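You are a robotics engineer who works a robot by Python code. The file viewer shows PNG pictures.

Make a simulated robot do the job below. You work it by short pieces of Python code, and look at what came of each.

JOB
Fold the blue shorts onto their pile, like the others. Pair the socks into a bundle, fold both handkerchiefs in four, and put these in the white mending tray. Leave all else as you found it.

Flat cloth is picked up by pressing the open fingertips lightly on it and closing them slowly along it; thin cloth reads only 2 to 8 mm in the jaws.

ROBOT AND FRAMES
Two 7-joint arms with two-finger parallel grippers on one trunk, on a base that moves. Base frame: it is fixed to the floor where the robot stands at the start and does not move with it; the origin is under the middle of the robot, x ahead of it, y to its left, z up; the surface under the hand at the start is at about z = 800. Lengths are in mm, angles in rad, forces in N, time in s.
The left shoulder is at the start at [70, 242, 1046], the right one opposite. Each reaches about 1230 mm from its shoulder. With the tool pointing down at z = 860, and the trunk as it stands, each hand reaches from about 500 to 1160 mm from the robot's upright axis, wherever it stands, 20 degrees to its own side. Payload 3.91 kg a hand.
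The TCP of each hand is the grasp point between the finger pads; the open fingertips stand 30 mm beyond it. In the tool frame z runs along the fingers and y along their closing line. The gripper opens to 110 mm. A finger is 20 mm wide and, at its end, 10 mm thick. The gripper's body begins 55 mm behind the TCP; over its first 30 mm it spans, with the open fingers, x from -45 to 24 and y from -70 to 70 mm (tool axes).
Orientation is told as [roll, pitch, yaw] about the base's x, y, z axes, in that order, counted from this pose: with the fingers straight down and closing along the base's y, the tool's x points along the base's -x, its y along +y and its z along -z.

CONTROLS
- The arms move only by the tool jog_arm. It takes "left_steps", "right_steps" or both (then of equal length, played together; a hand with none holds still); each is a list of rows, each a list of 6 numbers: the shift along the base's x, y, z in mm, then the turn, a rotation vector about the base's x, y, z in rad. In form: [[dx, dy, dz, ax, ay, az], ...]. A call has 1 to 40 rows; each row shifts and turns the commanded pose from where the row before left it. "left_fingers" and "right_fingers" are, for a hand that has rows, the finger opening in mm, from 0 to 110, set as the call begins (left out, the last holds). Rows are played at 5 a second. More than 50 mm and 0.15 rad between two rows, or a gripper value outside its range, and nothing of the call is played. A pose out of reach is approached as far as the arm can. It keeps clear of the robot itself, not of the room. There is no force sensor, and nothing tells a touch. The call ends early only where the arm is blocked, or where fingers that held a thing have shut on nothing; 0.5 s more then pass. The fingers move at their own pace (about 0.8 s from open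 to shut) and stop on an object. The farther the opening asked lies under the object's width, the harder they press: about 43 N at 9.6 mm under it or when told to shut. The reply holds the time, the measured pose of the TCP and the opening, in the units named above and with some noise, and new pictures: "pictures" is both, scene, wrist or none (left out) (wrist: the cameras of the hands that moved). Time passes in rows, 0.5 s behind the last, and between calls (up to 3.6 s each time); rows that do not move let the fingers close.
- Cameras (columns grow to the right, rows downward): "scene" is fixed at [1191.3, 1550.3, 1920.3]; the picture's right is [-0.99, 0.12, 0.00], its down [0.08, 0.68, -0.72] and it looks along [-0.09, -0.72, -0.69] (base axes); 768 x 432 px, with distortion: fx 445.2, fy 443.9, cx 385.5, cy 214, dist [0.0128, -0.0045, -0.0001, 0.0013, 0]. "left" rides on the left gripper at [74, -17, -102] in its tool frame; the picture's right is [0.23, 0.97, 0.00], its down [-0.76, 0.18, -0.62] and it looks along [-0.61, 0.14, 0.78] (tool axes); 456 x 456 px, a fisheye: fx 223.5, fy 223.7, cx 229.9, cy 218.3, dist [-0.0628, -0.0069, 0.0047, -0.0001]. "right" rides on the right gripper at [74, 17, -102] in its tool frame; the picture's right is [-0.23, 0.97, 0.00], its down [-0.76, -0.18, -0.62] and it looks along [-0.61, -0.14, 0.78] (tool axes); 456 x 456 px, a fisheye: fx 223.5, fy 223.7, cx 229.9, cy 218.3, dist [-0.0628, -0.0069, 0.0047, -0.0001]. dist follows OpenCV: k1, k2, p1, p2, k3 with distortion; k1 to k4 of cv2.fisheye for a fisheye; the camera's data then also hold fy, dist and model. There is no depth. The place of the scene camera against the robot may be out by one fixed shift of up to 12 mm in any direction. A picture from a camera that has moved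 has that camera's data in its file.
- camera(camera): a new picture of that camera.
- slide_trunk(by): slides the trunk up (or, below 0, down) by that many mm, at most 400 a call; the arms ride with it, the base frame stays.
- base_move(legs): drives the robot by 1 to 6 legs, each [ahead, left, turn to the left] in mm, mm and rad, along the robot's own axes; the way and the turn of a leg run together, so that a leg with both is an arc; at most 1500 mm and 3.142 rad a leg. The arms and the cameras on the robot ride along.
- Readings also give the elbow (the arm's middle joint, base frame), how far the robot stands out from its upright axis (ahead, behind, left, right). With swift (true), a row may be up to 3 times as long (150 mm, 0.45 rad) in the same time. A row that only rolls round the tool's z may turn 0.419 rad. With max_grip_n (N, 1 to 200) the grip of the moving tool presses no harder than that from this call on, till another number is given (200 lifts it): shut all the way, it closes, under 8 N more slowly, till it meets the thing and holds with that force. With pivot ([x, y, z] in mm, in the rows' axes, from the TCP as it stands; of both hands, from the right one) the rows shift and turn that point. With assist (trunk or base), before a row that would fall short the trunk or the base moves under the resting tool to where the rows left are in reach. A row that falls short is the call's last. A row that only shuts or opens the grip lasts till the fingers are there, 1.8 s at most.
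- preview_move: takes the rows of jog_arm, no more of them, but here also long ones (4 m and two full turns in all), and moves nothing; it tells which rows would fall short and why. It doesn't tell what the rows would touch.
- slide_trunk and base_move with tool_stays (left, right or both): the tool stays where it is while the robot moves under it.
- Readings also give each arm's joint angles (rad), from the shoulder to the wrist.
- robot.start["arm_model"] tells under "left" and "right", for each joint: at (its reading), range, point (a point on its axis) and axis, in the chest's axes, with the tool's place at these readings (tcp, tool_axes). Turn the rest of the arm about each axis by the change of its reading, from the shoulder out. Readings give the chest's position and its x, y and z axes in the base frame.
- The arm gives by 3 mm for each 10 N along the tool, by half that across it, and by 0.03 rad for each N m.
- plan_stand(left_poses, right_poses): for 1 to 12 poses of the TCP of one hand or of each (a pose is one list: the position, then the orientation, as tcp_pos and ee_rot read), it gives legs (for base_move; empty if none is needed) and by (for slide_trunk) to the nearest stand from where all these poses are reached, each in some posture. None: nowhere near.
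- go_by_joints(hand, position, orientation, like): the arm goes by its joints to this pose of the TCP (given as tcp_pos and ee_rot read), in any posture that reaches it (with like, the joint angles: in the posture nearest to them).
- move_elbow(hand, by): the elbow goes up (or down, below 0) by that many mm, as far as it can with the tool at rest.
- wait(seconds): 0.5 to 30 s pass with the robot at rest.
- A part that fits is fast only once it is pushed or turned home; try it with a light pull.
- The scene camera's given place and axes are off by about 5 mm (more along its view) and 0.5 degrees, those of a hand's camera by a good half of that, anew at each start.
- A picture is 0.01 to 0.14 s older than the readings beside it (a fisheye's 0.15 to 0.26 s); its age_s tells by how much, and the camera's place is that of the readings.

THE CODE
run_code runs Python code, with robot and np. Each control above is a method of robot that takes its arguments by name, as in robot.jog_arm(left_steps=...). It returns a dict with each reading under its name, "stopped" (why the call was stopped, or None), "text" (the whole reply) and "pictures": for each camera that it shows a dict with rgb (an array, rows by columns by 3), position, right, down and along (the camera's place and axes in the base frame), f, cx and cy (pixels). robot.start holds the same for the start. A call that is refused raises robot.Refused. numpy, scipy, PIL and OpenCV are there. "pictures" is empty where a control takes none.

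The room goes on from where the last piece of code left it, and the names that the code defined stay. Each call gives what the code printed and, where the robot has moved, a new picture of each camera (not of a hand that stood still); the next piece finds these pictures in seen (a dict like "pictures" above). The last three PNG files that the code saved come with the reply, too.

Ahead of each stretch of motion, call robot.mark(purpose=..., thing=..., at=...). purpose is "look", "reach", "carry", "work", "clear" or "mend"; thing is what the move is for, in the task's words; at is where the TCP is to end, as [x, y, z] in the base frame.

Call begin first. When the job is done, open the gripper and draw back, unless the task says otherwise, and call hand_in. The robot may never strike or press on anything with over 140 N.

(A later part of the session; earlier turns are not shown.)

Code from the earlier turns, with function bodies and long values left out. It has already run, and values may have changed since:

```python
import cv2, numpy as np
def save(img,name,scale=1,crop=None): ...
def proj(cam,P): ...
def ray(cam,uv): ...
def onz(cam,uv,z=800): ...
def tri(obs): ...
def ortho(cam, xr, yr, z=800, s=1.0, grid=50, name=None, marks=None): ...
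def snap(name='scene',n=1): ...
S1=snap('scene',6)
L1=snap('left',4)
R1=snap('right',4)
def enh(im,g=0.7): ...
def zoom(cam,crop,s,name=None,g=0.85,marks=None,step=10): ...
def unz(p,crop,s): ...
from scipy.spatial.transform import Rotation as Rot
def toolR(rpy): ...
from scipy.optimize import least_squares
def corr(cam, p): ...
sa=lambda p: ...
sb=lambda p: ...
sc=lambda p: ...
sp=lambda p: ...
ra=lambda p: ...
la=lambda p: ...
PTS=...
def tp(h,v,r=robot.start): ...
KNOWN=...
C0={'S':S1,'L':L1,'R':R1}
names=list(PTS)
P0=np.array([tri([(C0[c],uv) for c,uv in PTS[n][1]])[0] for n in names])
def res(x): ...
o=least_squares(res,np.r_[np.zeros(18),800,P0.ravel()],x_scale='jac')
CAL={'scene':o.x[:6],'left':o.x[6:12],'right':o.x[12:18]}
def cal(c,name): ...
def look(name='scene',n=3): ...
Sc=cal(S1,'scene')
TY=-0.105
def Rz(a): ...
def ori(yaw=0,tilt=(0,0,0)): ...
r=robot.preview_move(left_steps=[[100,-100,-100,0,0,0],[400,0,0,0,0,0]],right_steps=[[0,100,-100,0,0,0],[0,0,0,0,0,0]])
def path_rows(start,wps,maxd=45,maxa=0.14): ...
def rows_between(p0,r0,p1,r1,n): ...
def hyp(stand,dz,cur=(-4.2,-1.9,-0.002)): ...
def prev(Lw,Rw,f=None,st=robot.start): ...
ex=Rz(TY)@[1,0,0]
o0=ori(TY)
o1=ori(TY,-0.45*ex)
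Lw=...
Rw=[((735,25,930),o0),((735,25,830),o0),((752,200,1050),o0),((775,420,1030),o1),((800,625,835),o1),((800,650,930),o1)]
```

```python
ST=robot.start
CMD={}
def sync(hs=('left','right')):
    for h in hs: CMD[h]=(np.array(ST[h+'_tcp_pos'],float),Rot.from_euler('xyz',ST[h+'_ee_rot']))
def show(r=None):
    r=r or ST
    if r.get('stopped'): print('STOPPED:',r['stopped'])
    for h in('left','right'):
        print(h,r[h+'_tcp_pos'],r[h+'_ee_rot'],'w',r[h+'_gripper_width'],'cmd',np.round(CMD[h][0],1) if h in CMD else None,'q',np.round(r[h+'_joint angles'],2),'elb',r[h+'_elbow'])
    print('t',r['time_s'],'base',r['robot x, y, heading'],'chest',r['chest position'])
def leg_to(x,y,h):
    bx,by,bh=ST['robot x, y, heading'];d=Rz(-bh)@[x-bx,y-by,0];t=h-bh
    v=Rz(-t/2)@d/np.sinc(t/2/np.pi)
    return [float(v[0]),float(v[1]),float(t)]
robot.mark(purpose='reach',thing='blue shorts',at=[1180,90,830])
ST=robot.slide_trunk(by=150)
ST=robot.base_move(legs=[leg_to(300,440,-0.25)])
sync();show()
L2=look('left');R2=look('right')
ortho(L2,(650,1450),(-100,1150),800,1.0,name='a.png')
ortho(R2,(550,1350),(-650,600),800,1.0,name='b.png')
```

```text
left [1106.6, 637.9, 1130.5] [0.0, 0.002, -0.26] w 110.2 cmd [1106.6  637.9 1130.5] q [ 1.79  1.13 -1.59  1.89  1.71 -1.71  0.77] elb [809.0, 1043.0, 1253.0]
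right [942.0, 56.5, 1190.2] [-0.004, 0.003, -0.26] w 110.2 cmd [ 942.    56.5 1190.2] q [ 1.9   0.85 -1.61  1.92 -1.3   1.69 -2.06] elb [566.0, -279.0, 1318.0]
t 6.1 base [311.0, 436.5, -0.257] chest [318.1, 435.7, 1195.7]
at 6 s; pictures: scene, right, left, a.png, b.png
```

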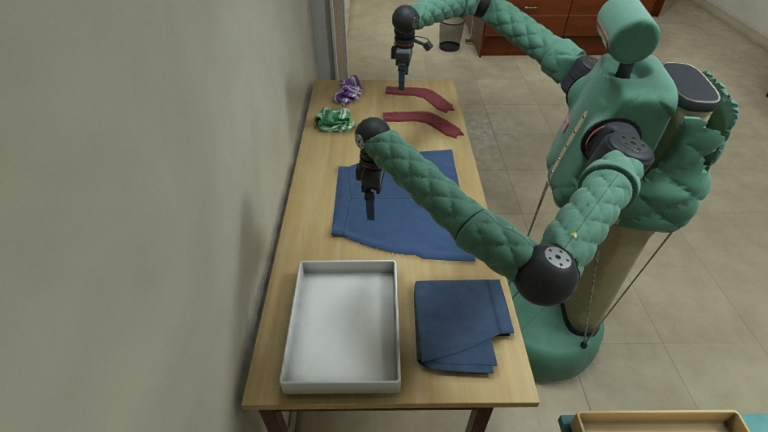

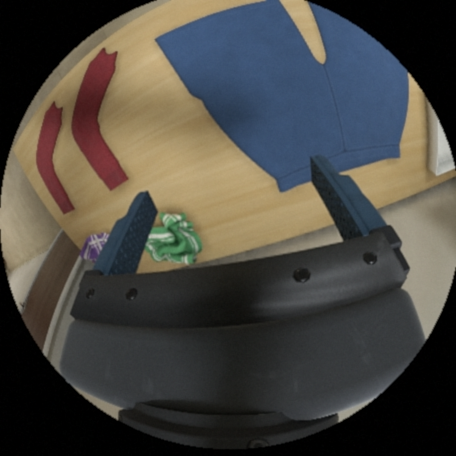

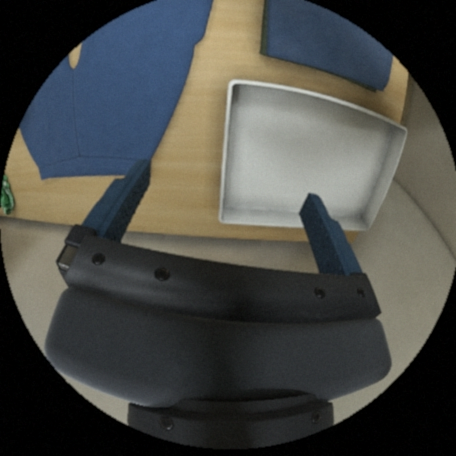

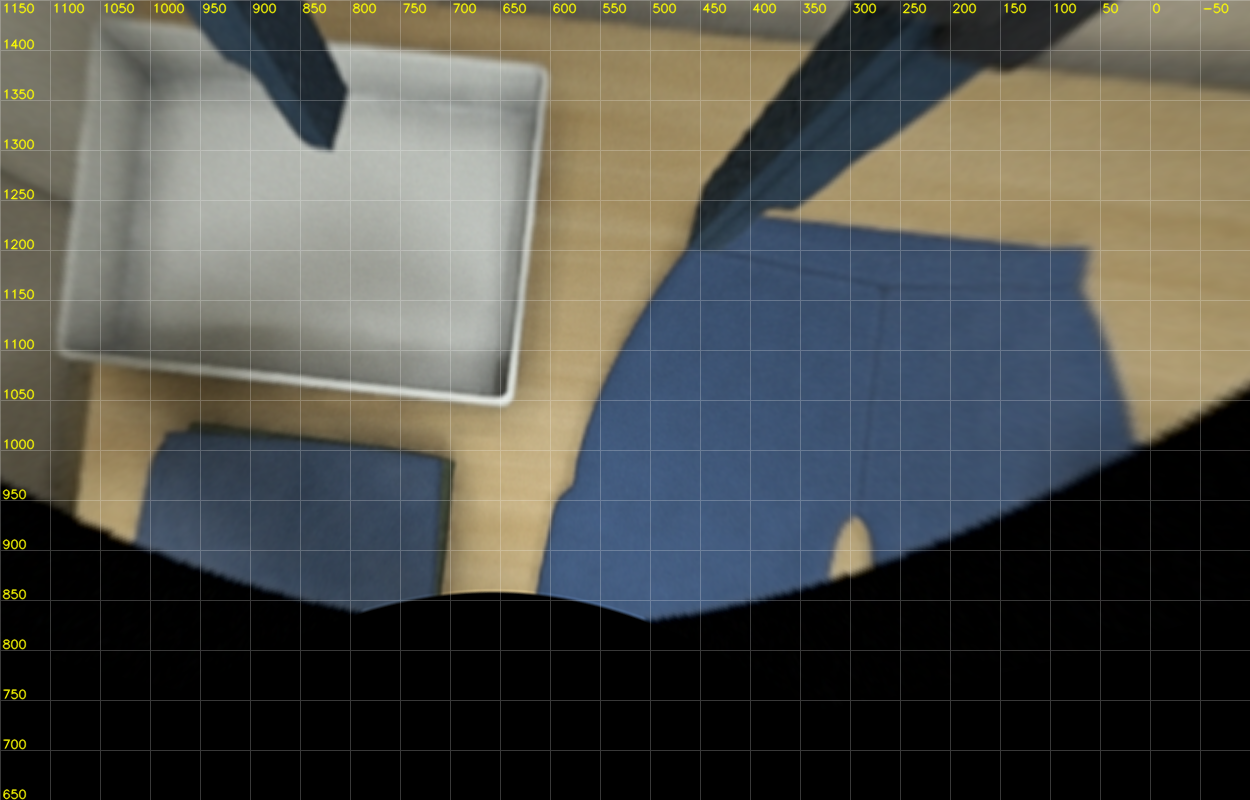

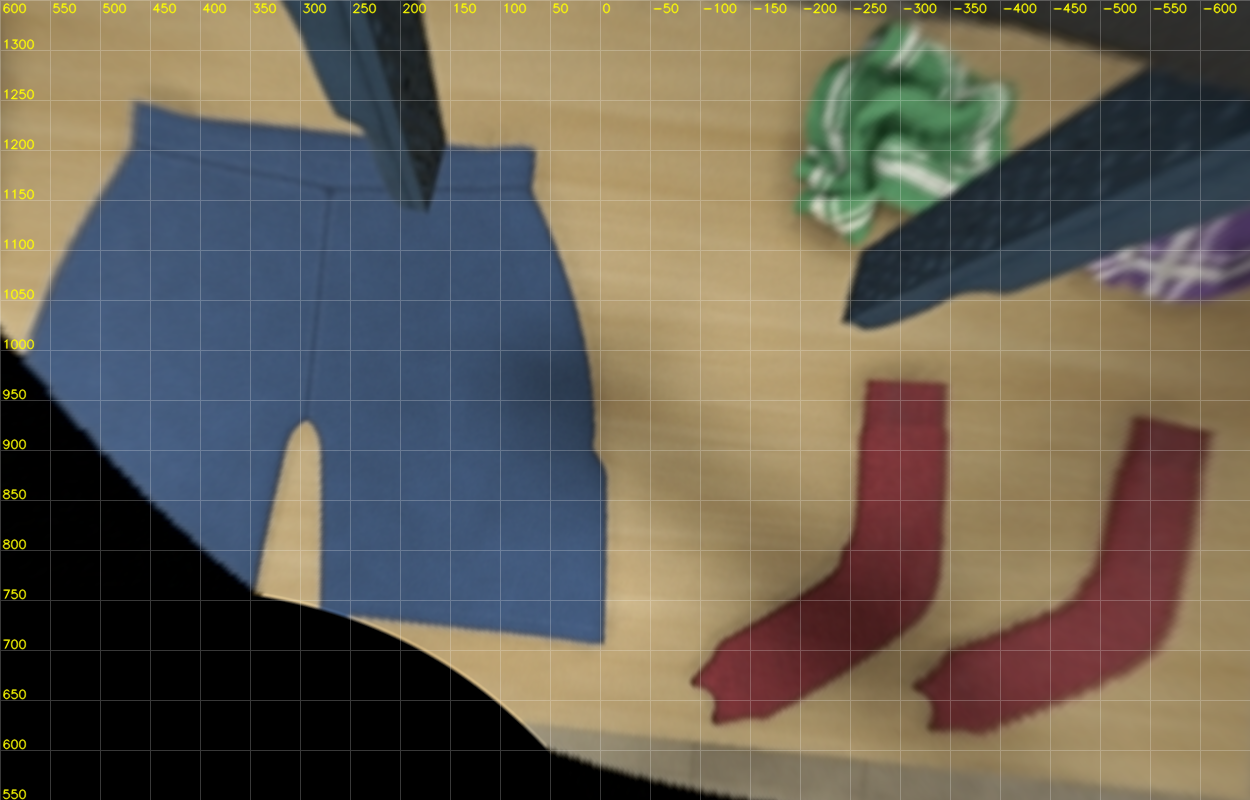

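```python
from scipy.spatial.transform import Slerp
from scipy.interpolate import PchipInterpolator
TY=-0.107
ex=Rz(TY)@[1,0,0];ey=Rz(TY)@[0,1,0];ez=np.array([0,0,1.])
def P(*a): return np.array(a,float)
def plan(L=None,R=None,step=42,ang=0.13,smooth=True,ease=True):
    W={h:[CMD[h]]+[(np.array(p,float),r) for p,r in w] for h,w in(('left',L),('right',R)) if w is not None}
    m=len(next(iter(W.values())))
    assert all(len(w)==m for w in W.values())
    seg=[max(max(np.linalg.norm(w[i+1][0]-w[i][0])/step,(w[i+1][1]*w[i][1].inv()).magnitude()/ang,1e-3) for w in W.values()) for i in range(m-1)]
    T=np.r_[0,np.cumsum(seg)]
    n=max(1,int(np.ceil(T[-1])))
    while True:
        if ease and n>=4:
            d=np.ones(n+1);d[0]=0.6;d[-1]=0.45
            ts=np.r_[0,np.cumsum(d)]/d.sum()*T[-1]
        else: ts=np.linspace(0,T[-1],n+1)
        ts[-1]=T[-1];ts=np.minimum(ts,T[-1])
        out={};ok=True
        for h,w in W.items():
            ps=np.array([p for p,_ in w])
            pp=PchipInterpolator(T,ps)(ts) if smooth and m>2 else np.stack([np.interp(ts,T,ps[:,k]) for k in range(3)],1)
            rr=Slerp(T,Rot.concatenate([r for _,r in w]))(ts)
            rows=np.hstack([np.diff(pp,axis=0),(rr[1:]*rr[:-1].inv()).as_rotvec()])
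            if np.linalg.norm(rows[:,:3],axis=1).max()>49 or np.linalg.norm(rows[:,3:],axis=1).max()>0.148: ok=False
            out[h]=rows
        if ok: return out
        n+=1
def play(rows,lf=None,rf=None,pictures='none',check=True,**kw):
    global ST
    n=len(next(iter(rows.values())))
    if check and n<=40:
        t=robot.preview_move(**{h+'_steps':r.tolist() for h,r in rows.items()})['text']
        if 'every row' not in t: raise RuntimeError(t)
    for i in range(0,n,40):
        a={h+'_steps':r[i:i+40].tolist() for h,r in rows.items()}
        if i==0:
            if lf is not None: a['left_fingers']=lf
            if rf is not None: a['right_fingers']=rf
        ST=robot.jog_arm(pictures=pictures,**a,**kw)
        if ST.get('stopped'):
            print('STOPPED',ST['stopped']);sync(list(rows));raise RuntimeError(ST['text'])
        for h,r in rows.items():
            p,o=CMD[h]
            for x in r[i:i+40]: p=p+x[:3];o=Rot.from_rotvec(x[3:])*o
            CMD[h]=(p,o)
    return ST
def go(L=None,R=None,lf=None,rf=None,step=42,ang=0.13,smooth=True,ease=True,**kw):
    return play(plan(L,R,step,ang,smooth,ease),lf,rf,**kw)
def tipsof(h,w=None):
    w=ST[h+'_gripper_width'] if w is None else w
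    return np.array([tp(h,(sx*10,sy*(w/2+d),30),ST) for sy in(-1,1) for sx in(-1,1) for d in (0,10)])
o0=ori(TY)
gA=P(1184,94,829);gB=P(730,25,829)
robot.mark(purpose='reach',thing='blue shorts',at=gA.tolist())
go(L=[(gA+[0,40,110],o0),(gA+[0,0,45],o0)],R=[(gB+[15,3,110],o0),(gB+[0,0,45],o0)],lf=45,rf=45)
show()
L3=look('left');R3=look('right')
ortho(L3,(1080,1280),(-20,220),801,4,grid=20,name='a.png',marks=tipsof('left'))
ortho(R3,(640,840),(-90,150),801,4,grid=20,name='b.png',marks=tipsof('right'))
```

```text
left [1181.4, 92.9, 876.5] [0.002, -0.003, -0.112] w 44.9 cmd [1184.   94.  874.] q [ 1.48  0.14 -1.68  1.09  1.54 -1.41  1.11] elb [966.0, 550.0, 1151.0]
right [728.5, 23.5, 875.0] [0.004, 0.0, -0.112] w 44.5 cmd [730.  25. 874.] q [ 1.51  1.2  -1.83  2.38 -1.83  1.37 -2.07] elb [409.0, -348.0, 1178.0]
t 10.7 base [311.0, 436.4, -0.257] chest [316.9, 429.7, 1200.9]
at 11 s; pictures: scene, right, left, a.png, b.png
```

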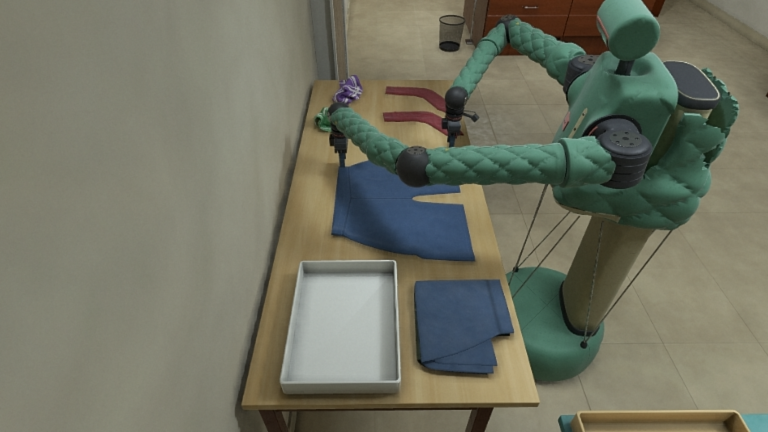

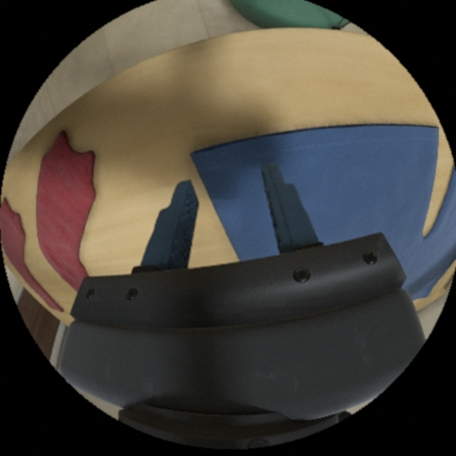

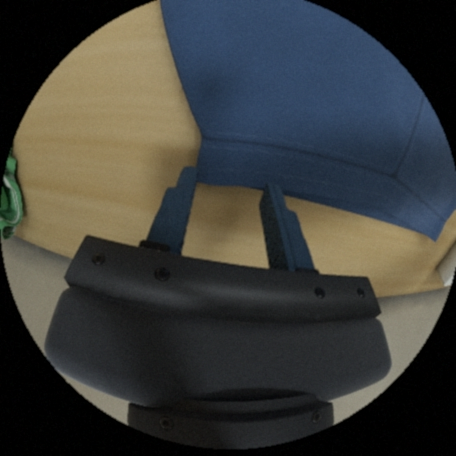

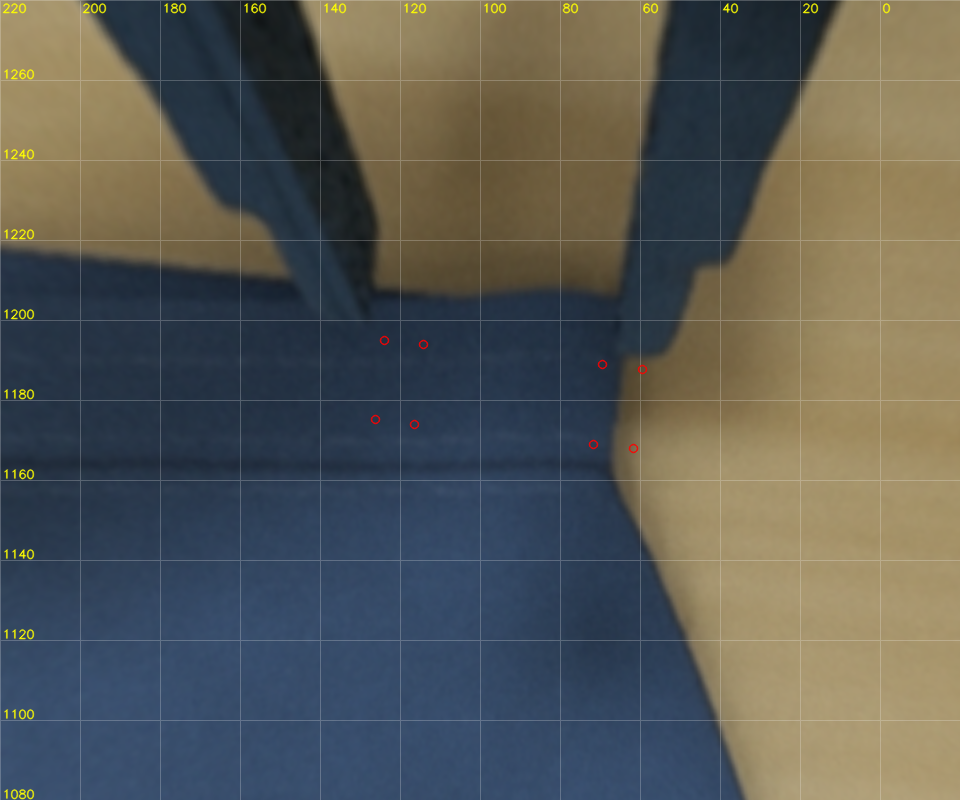

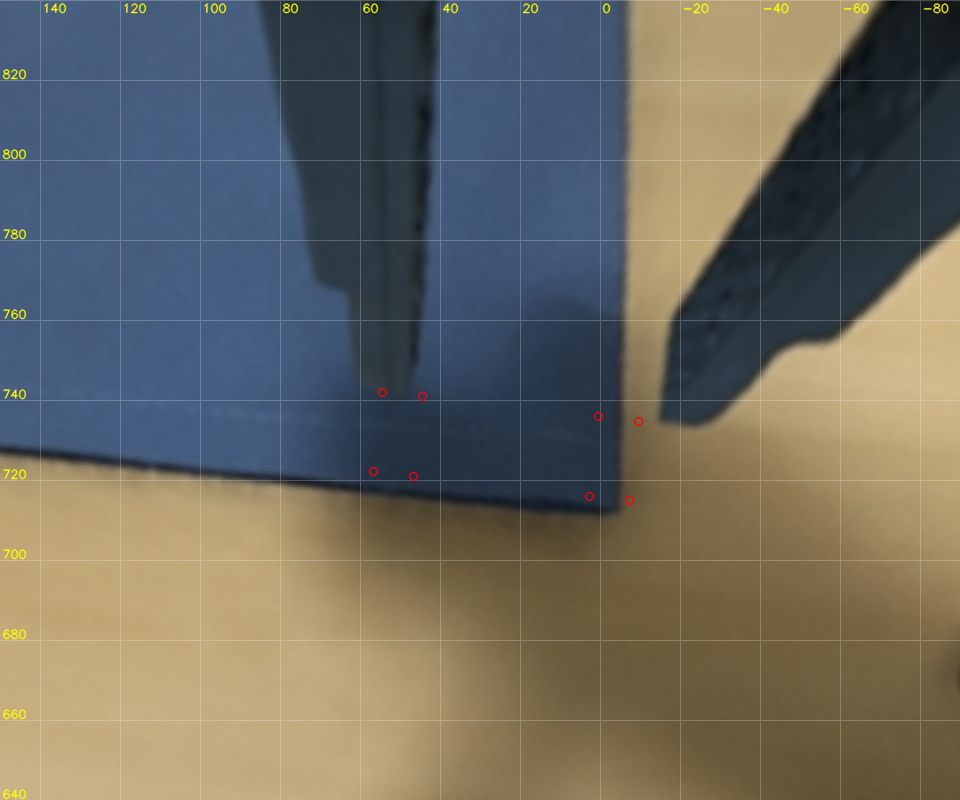

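```python
sync()
gA=P(1183,98,830);gB=P(731,29,830)
go(L=[(gA+[0,0,12],o0),(gA,o0)],R=[(gB+[0,0,12],o0),(gB,o0)],step=14)
show()
L4=look('left');R4=look('right')
zoom(L4,(130,110,340,280),4,'a.png',g=0.6);zoom(R4,(130,110,340,280),4,'b.png',g=0.6)
```

```text
left [1183.3, 97.7, 833.8] [0.003, -0.003, -0.103] w 44.9 cmd [1183.   98.  830.] q [ 1.44  0.13 -1.68  1.06  1.51 -1.38  1.1 ] elb [963.0, 547.0, 1124.0]
right [730.7, 28.9, 832.4] [-0.002, 0.003, -0.103] w 44.5 cmd [731.  29. 830.] q [ 1.44  1.16 -1.85  2.35 -1.9   1.33 -2.06] elb [424.0, -344.0, 1160.0]
t 12.2 base [311.0, 436.4, -0.257] chest [315.5, 430.3, 1201.2]
at 12 s; pictures: scene, right, left, a.png, b.png
```

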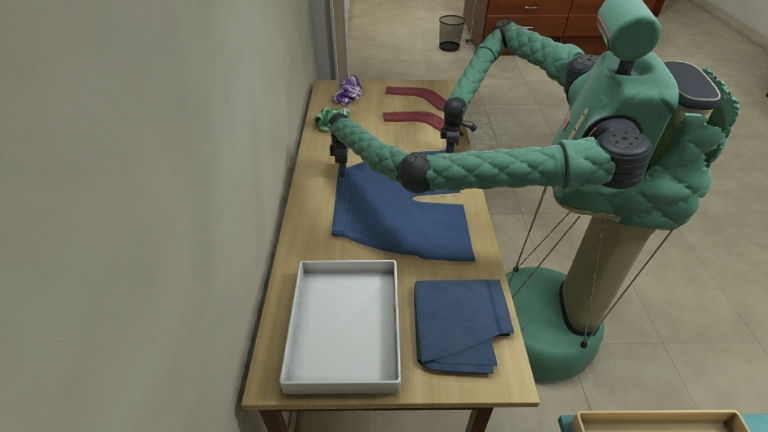

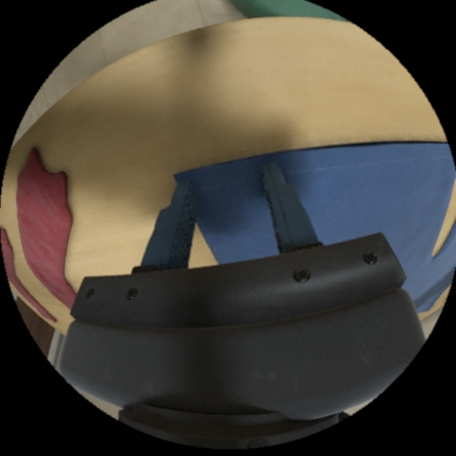

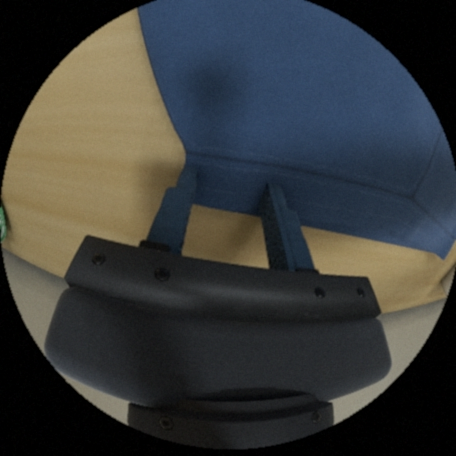

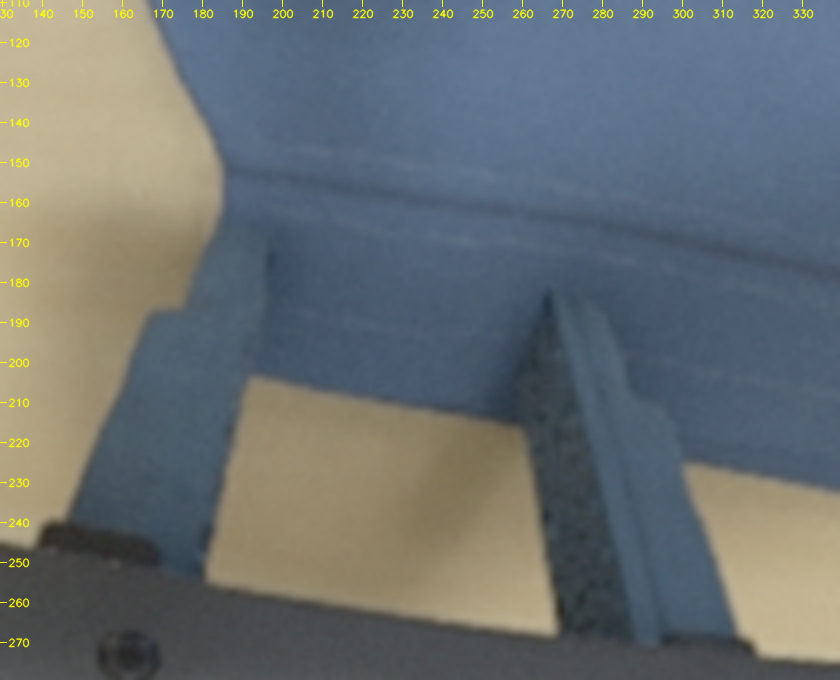

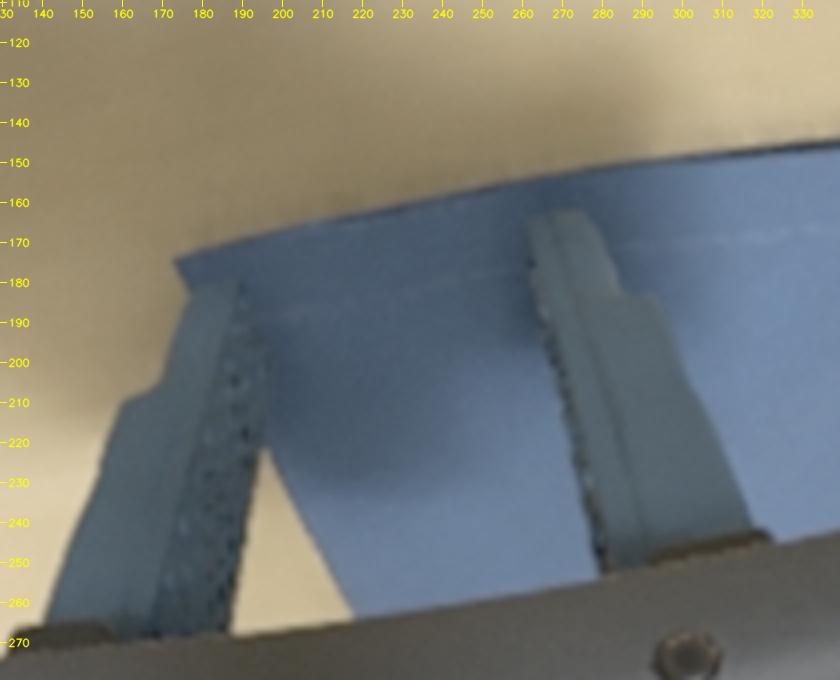

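```python
def fingers(lf=None,rf=None,n=1,**kw):
    rows={}
    if lf is not None: rows['left']=np.zeros((n,6))
    if rf is not None: rows['right']=np.zeros((n,6))
    return play(rows,lf,rf,check=False,**kw)
for w in (34,23,13,0):
    fingers(w,w); print(ST['time_s'],ST['left_gripper_width'],ST['right_gripper_width'],ST['left_tcp_pos'],ST['right_tcp_pos'])
L4=look('left');R4=look('right')
zoom(L4,(130,110,340,280),4,'a.png',g=0.6);zoom(R4,(130,110,340,280),4,'b.png',g=0.6)
```

```text
13.2 32.6 32.3 [1183.9, 97.9, 833.9] [730.5, 29.1, 832.5]
13.7 23.1 22.4 [1184.0, 97.7, 833.8] [730.6, 29.6, 832.6]
14.3 13.6 12.9 [1183.5, 97.5, 833.9] [730.7, 29.3, 832.6]
19.5 5.4 5.8 [1183.3, 96.9, 834.2] [730.7, 29.2, 832.8]
at 20 s; pictures: scene, right, left, a.png, b.png
```

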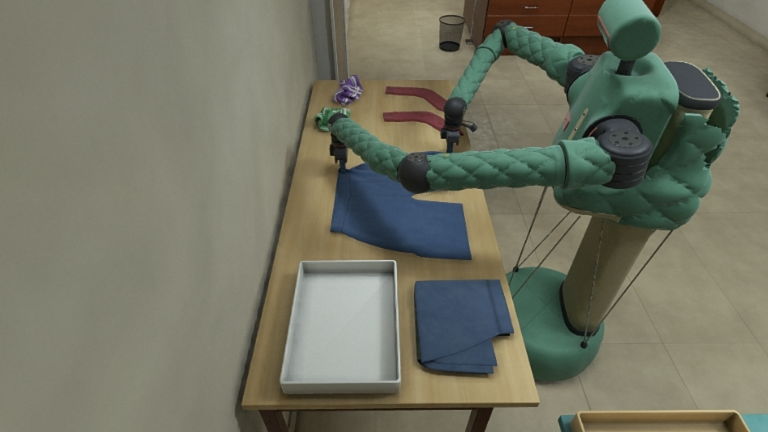

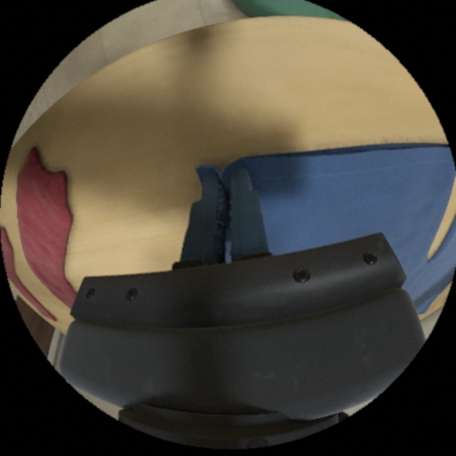

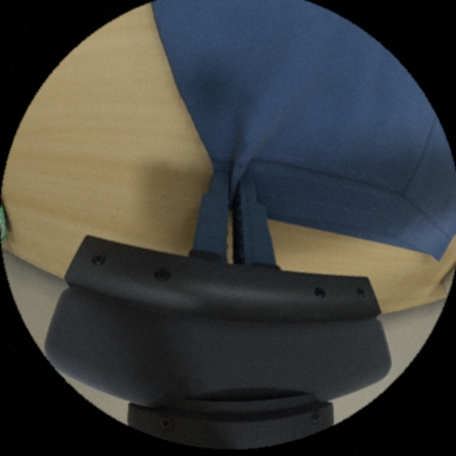

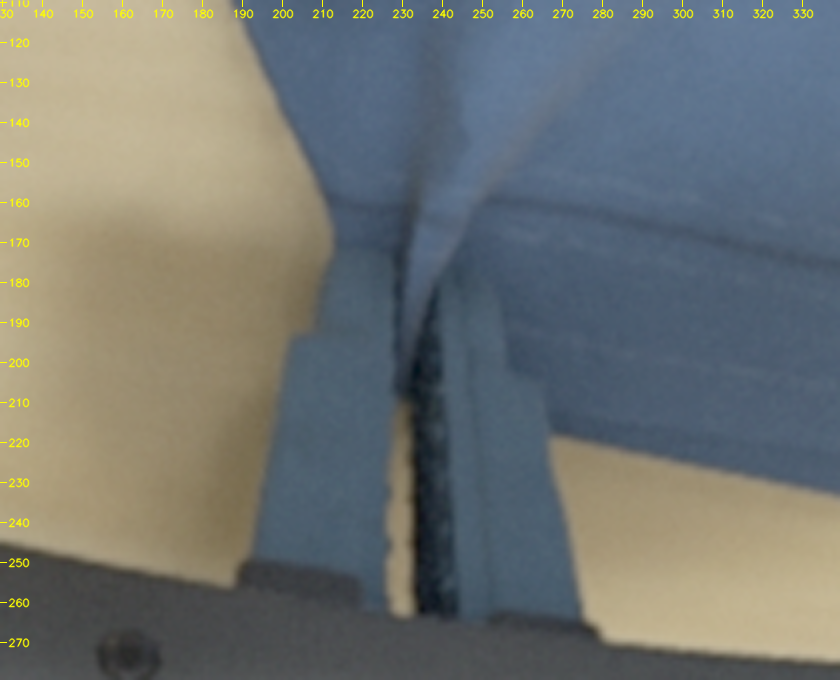

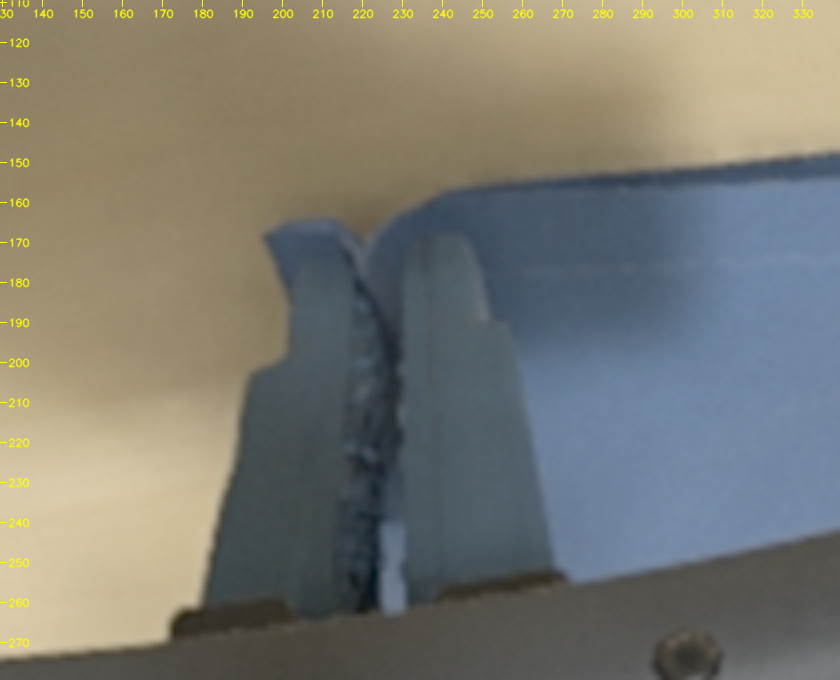

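```python
S4=look('scene')
ortho(S4,(650,1350),(-100,750),802,1.5,name='a.png')
ortho(R4,(650,1000),(-50,700),802,1.5,name='b.png')
ortho(L4,(900,1300),(0,650),802,1.5,name='c.png')
```

```text
at 20 s; pictures: a.png, b.png, c.png
```

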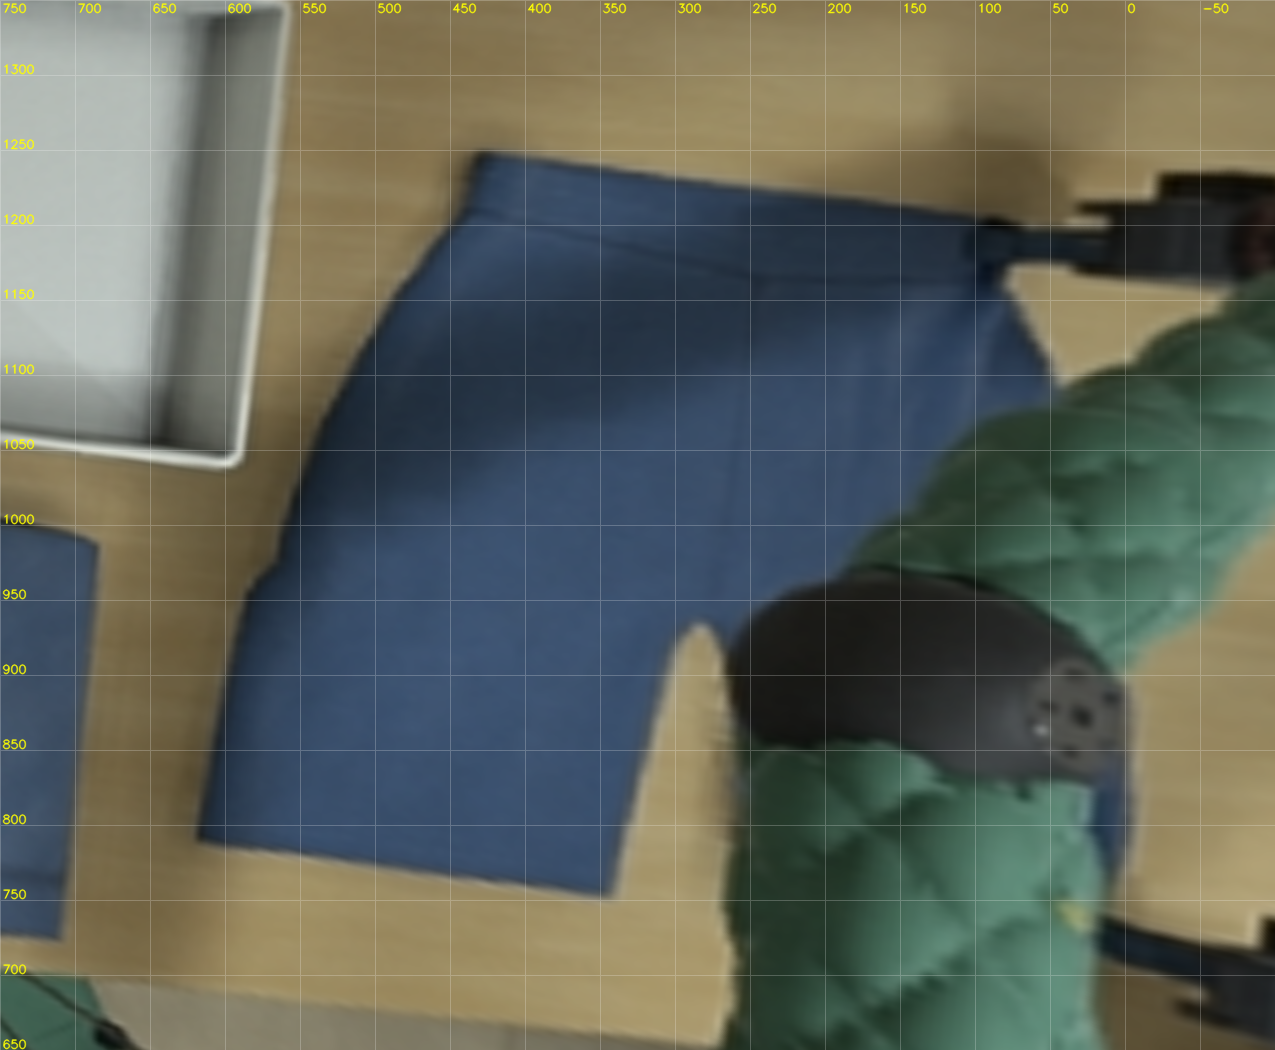

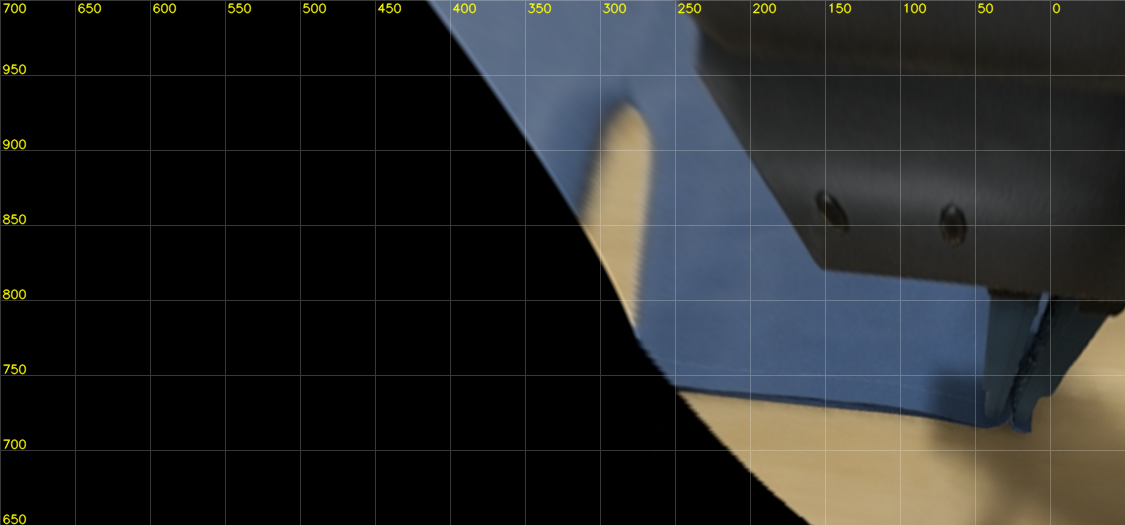

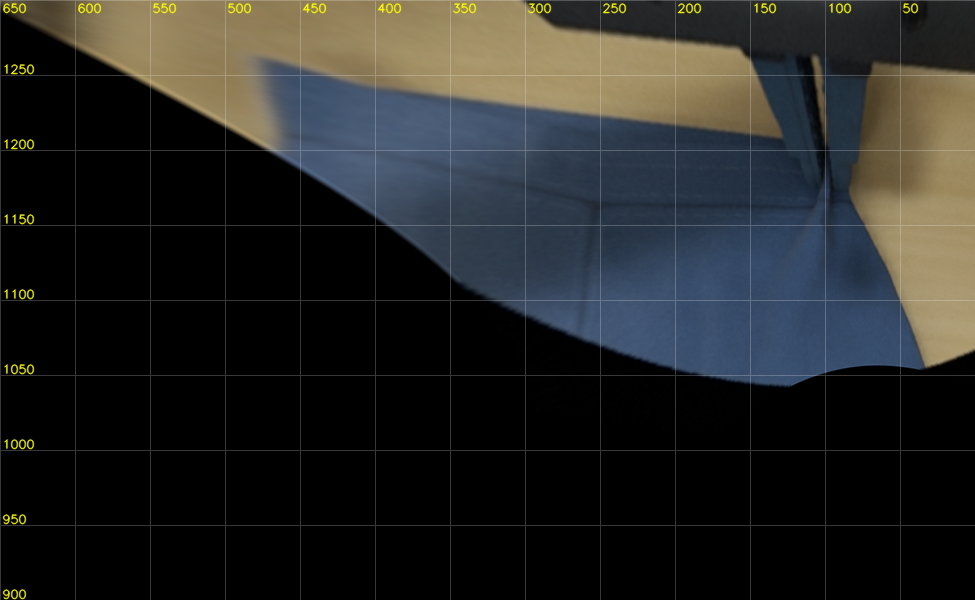

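```python
FY=-0.125; fx=Rz(FY)@[1,0,0]; fy=Rz(FY)@[0,1,0]
def tcp_for(tip,o): return np.array(tip,float)-o.apply([0,0,-30.])
def arc(a,b,prof,z0,z1):
    # tip points a->b ; prof: (s in -1..1, height as part of the radius)
    a=np.array(a[:2],float);b=np.array(b[:2],float);r=np.linalg.norm(b-a)/2
    return [np.r_[(a+b)/2+(b-a)/2*s, z0+(z1-z0)*(s+1)/2+h*r] for s,h in prof]
prof=[(-0.93,0.22),(-0.72,0.55),(-0.4,0.78),(0,0.85),(0.45,0.66),(0.78,0.34),(0.95,0.10)]
tA=arc((1183,97),(1221,391),prof,804,818);tB=arc((731,29),(798,562),prof,803,818)
os_=[ori(TY+(FY-TY)*(s+1)/2,-0.45*max(0,(s+0.4)/1.35)*fx) for s,h in prof]
WL=[(tcp_for(t,o),o) for t,o in zip(tA,os_)];WR=[(tcp_for(t,o),o) for t,o in zip(tB,os_)]
print(prev(WL,WR,st=ST))
robot.mark(purpose='work',thing='blue shorts',at=WL[-1][0].tolist())
go(L=WL[:4],R=WR[:4],step=30)
show()
S5=look('scene');zoom(S5,(310,100,520,290),5,'a.png',g=0.7)
```

```text
every row is in reach
left [1203.1, 248.9, 966.4] [-0.129, 0.005, -0.11] w 5.4 cmd [1202.5  248.   966.7] q [ 1.54  0.46 -1.6   1.39  1.61 -1.41  1.07] elb [974.0, 725.0, 1188.0]
right [765.2, 300.5, 1069.5] [-0.133, 0.003, -0.108] w 2.0 cmd [ 765.   299.5 1068.5] q [ 1.79  0.52 -1.63  2.35 -1.4   1.61 -1.48] elb [710.0, -168.0, 1305.0]
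t 23.5 base [311.0, 436.4, -0.257] chest [319.3, 433.8, 1201.3]
at 24 s; pictures: scene, right, left, a.png
```

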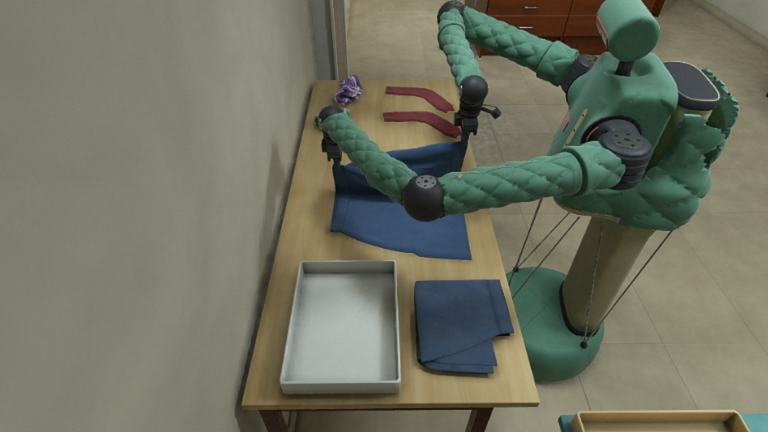

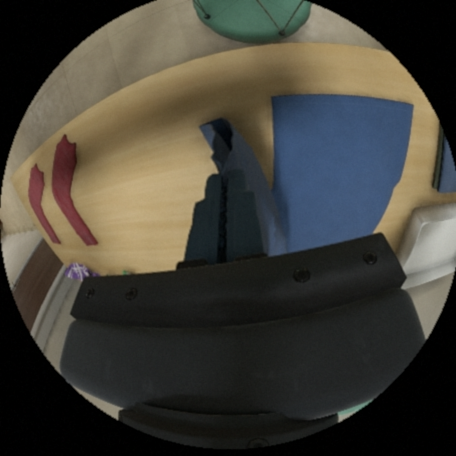

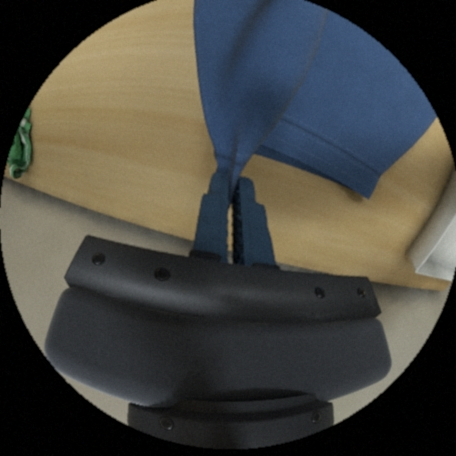

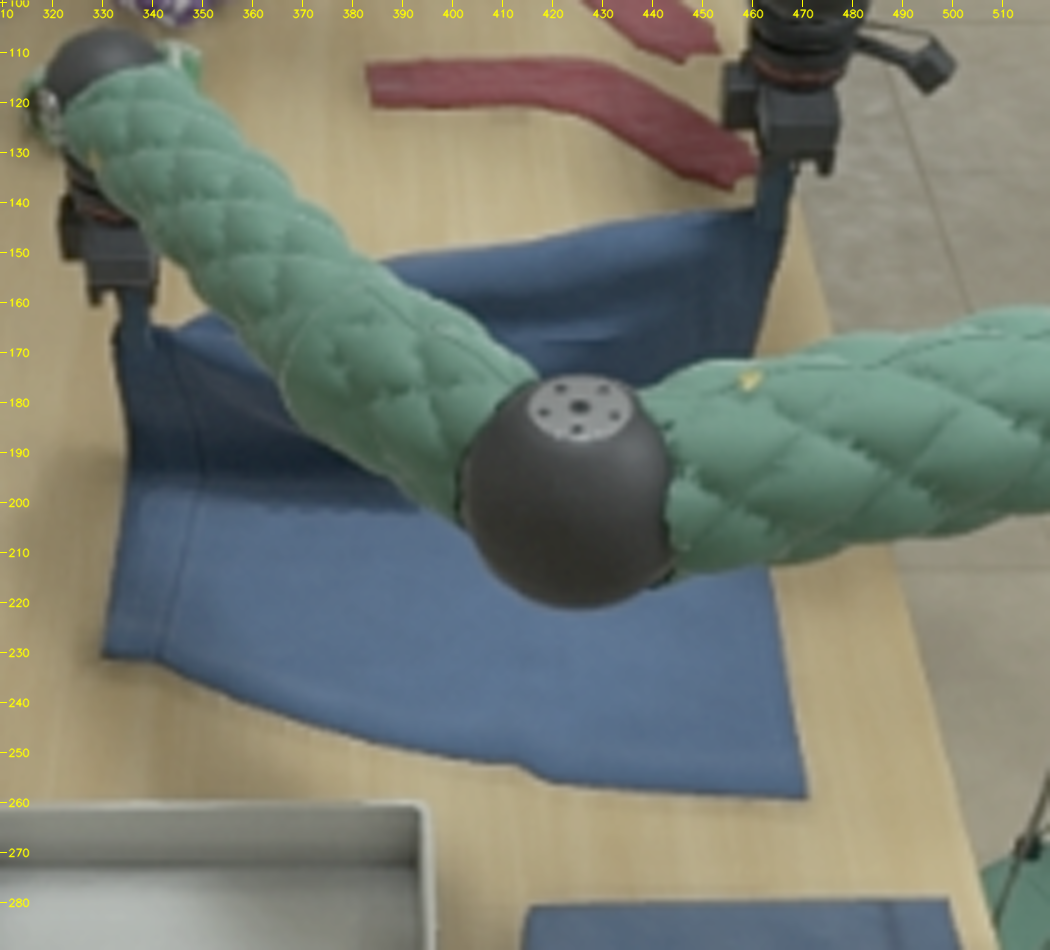

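```python
go(L=WL[4:],R=WR[4:],step=28)
show()
S5=look('scene');L5=look('left');R5=look('right')
ortho(S5,(650,1350),(100,750),804,1.5,name='a.png')
zoom(L5,(60,0,400,300),3,'b.png',g=0.6,step=20);zoom(R5,(60,0,400,300),3,'c.png',g=0.6,step=20)
```

```text
left [1222.1, 396.7, 858.9] [-0.447, 0.007, -0.12] w 5.4 cmd [1221.7  396.6  859.5] q [ 1.33  0.74 -1.5   1.48  1.71 -1.13  0.79] elb [922.0, 873.0, 1102.0]
right [797.6, 563.3, 872.0] [-0.449, 0.004, -0.119] w 2.0 cmd [798.  561.6 871.5] q [ 1.61 -0.17 -1.89  1.85 -1.5   1.68 -1.26] elb [854.0, 173.0, 1209.0]
t 28.0 base [311.0, 436.4, -0.257] chest [320.0, 438.6, 1200.4]
at 28 s; pictures: scene, right, left, a.png, b.png, c.png
```

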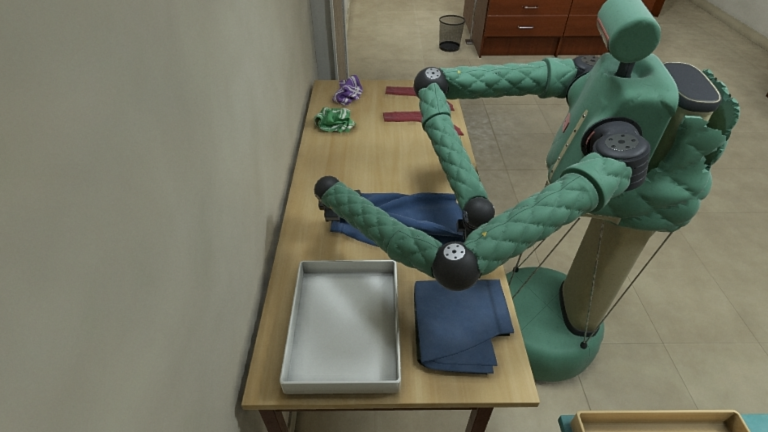

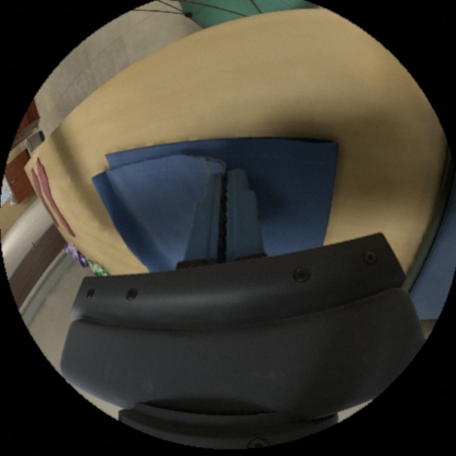

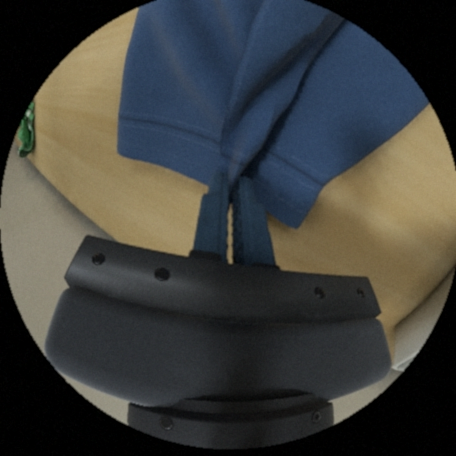

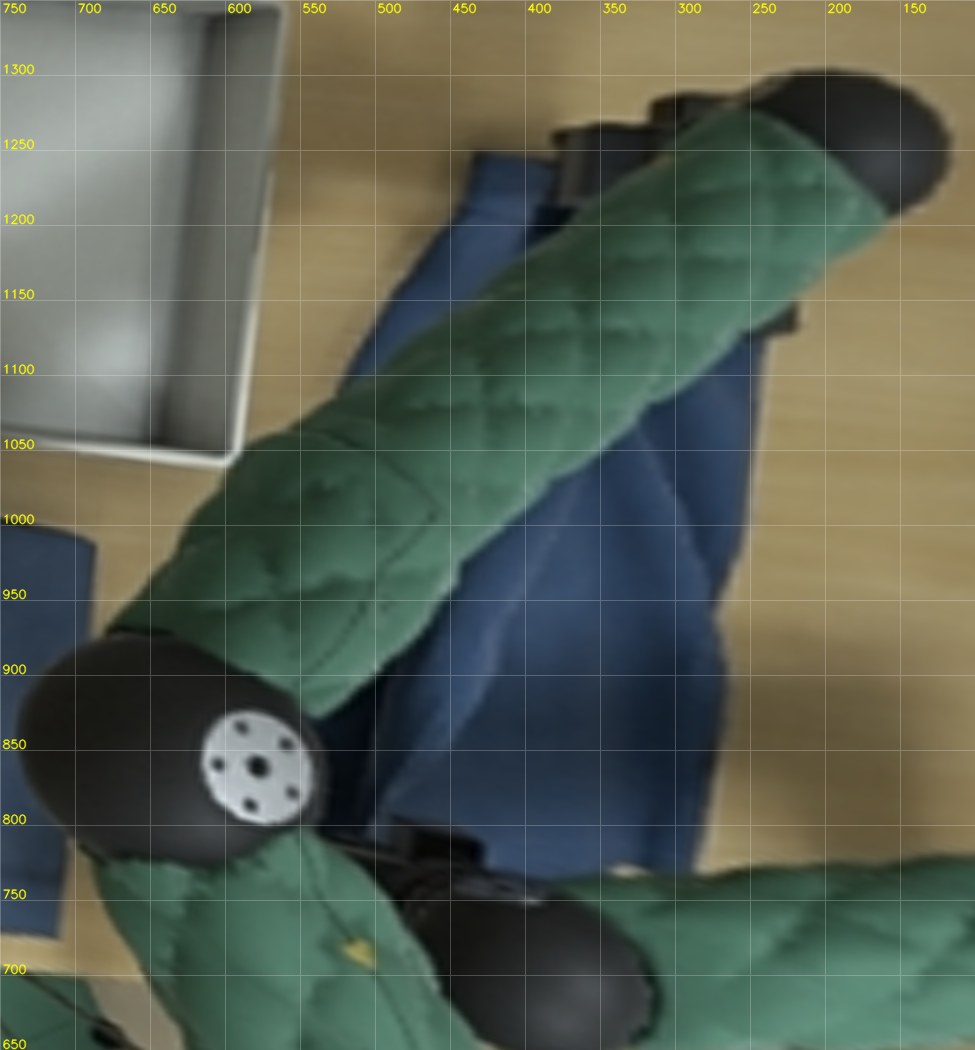

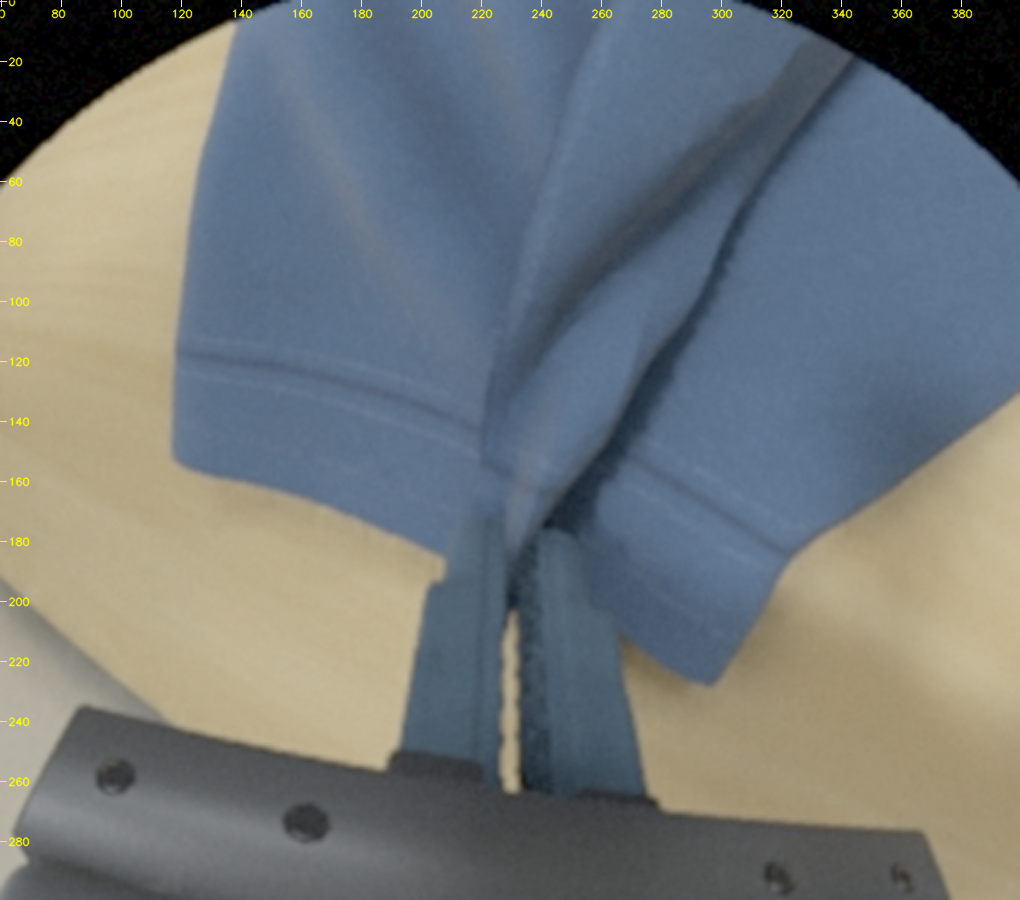

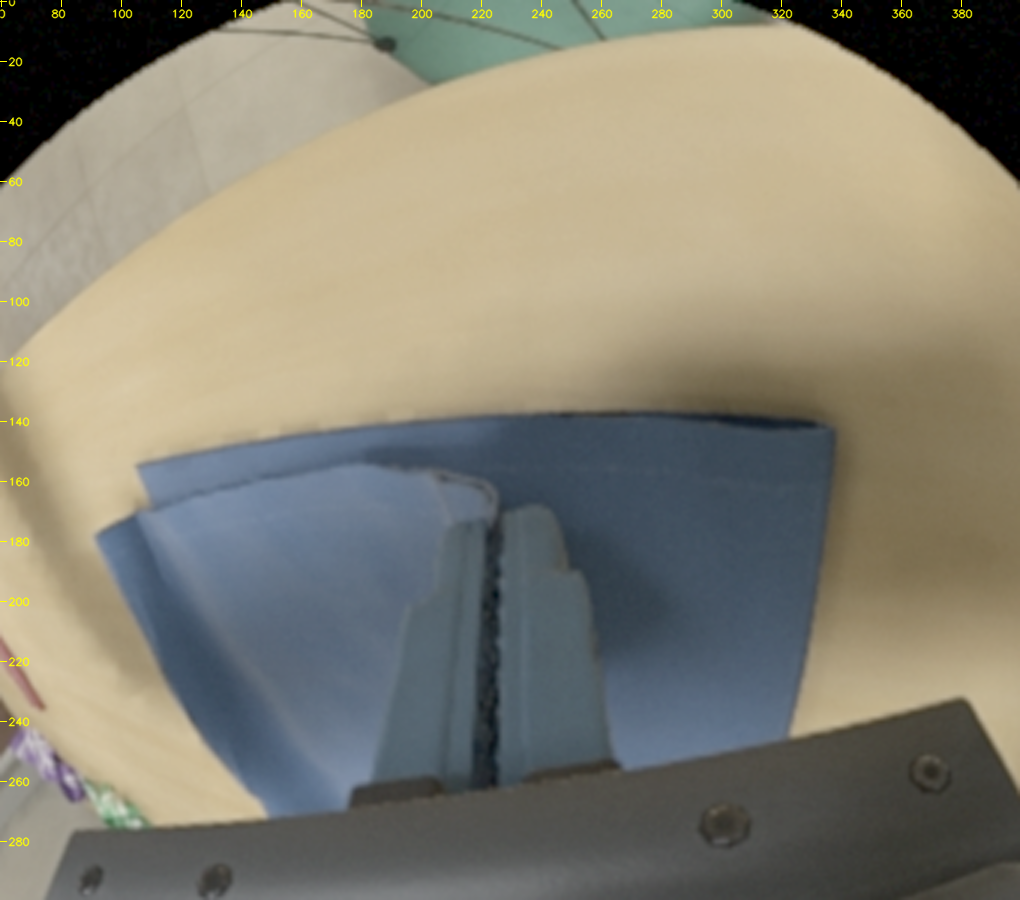

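```python
ortho(R5,(680,950),(220,700),804,2.5,grid=20,name='a.png',marks=tipsof('right'))
ortho(L5,(1050,1300),(180,580),806,2.5,grid=20,name='b.png',marks=tipsof('left'))
```

```text
at 28 s; pictures: a.png, b.png
```

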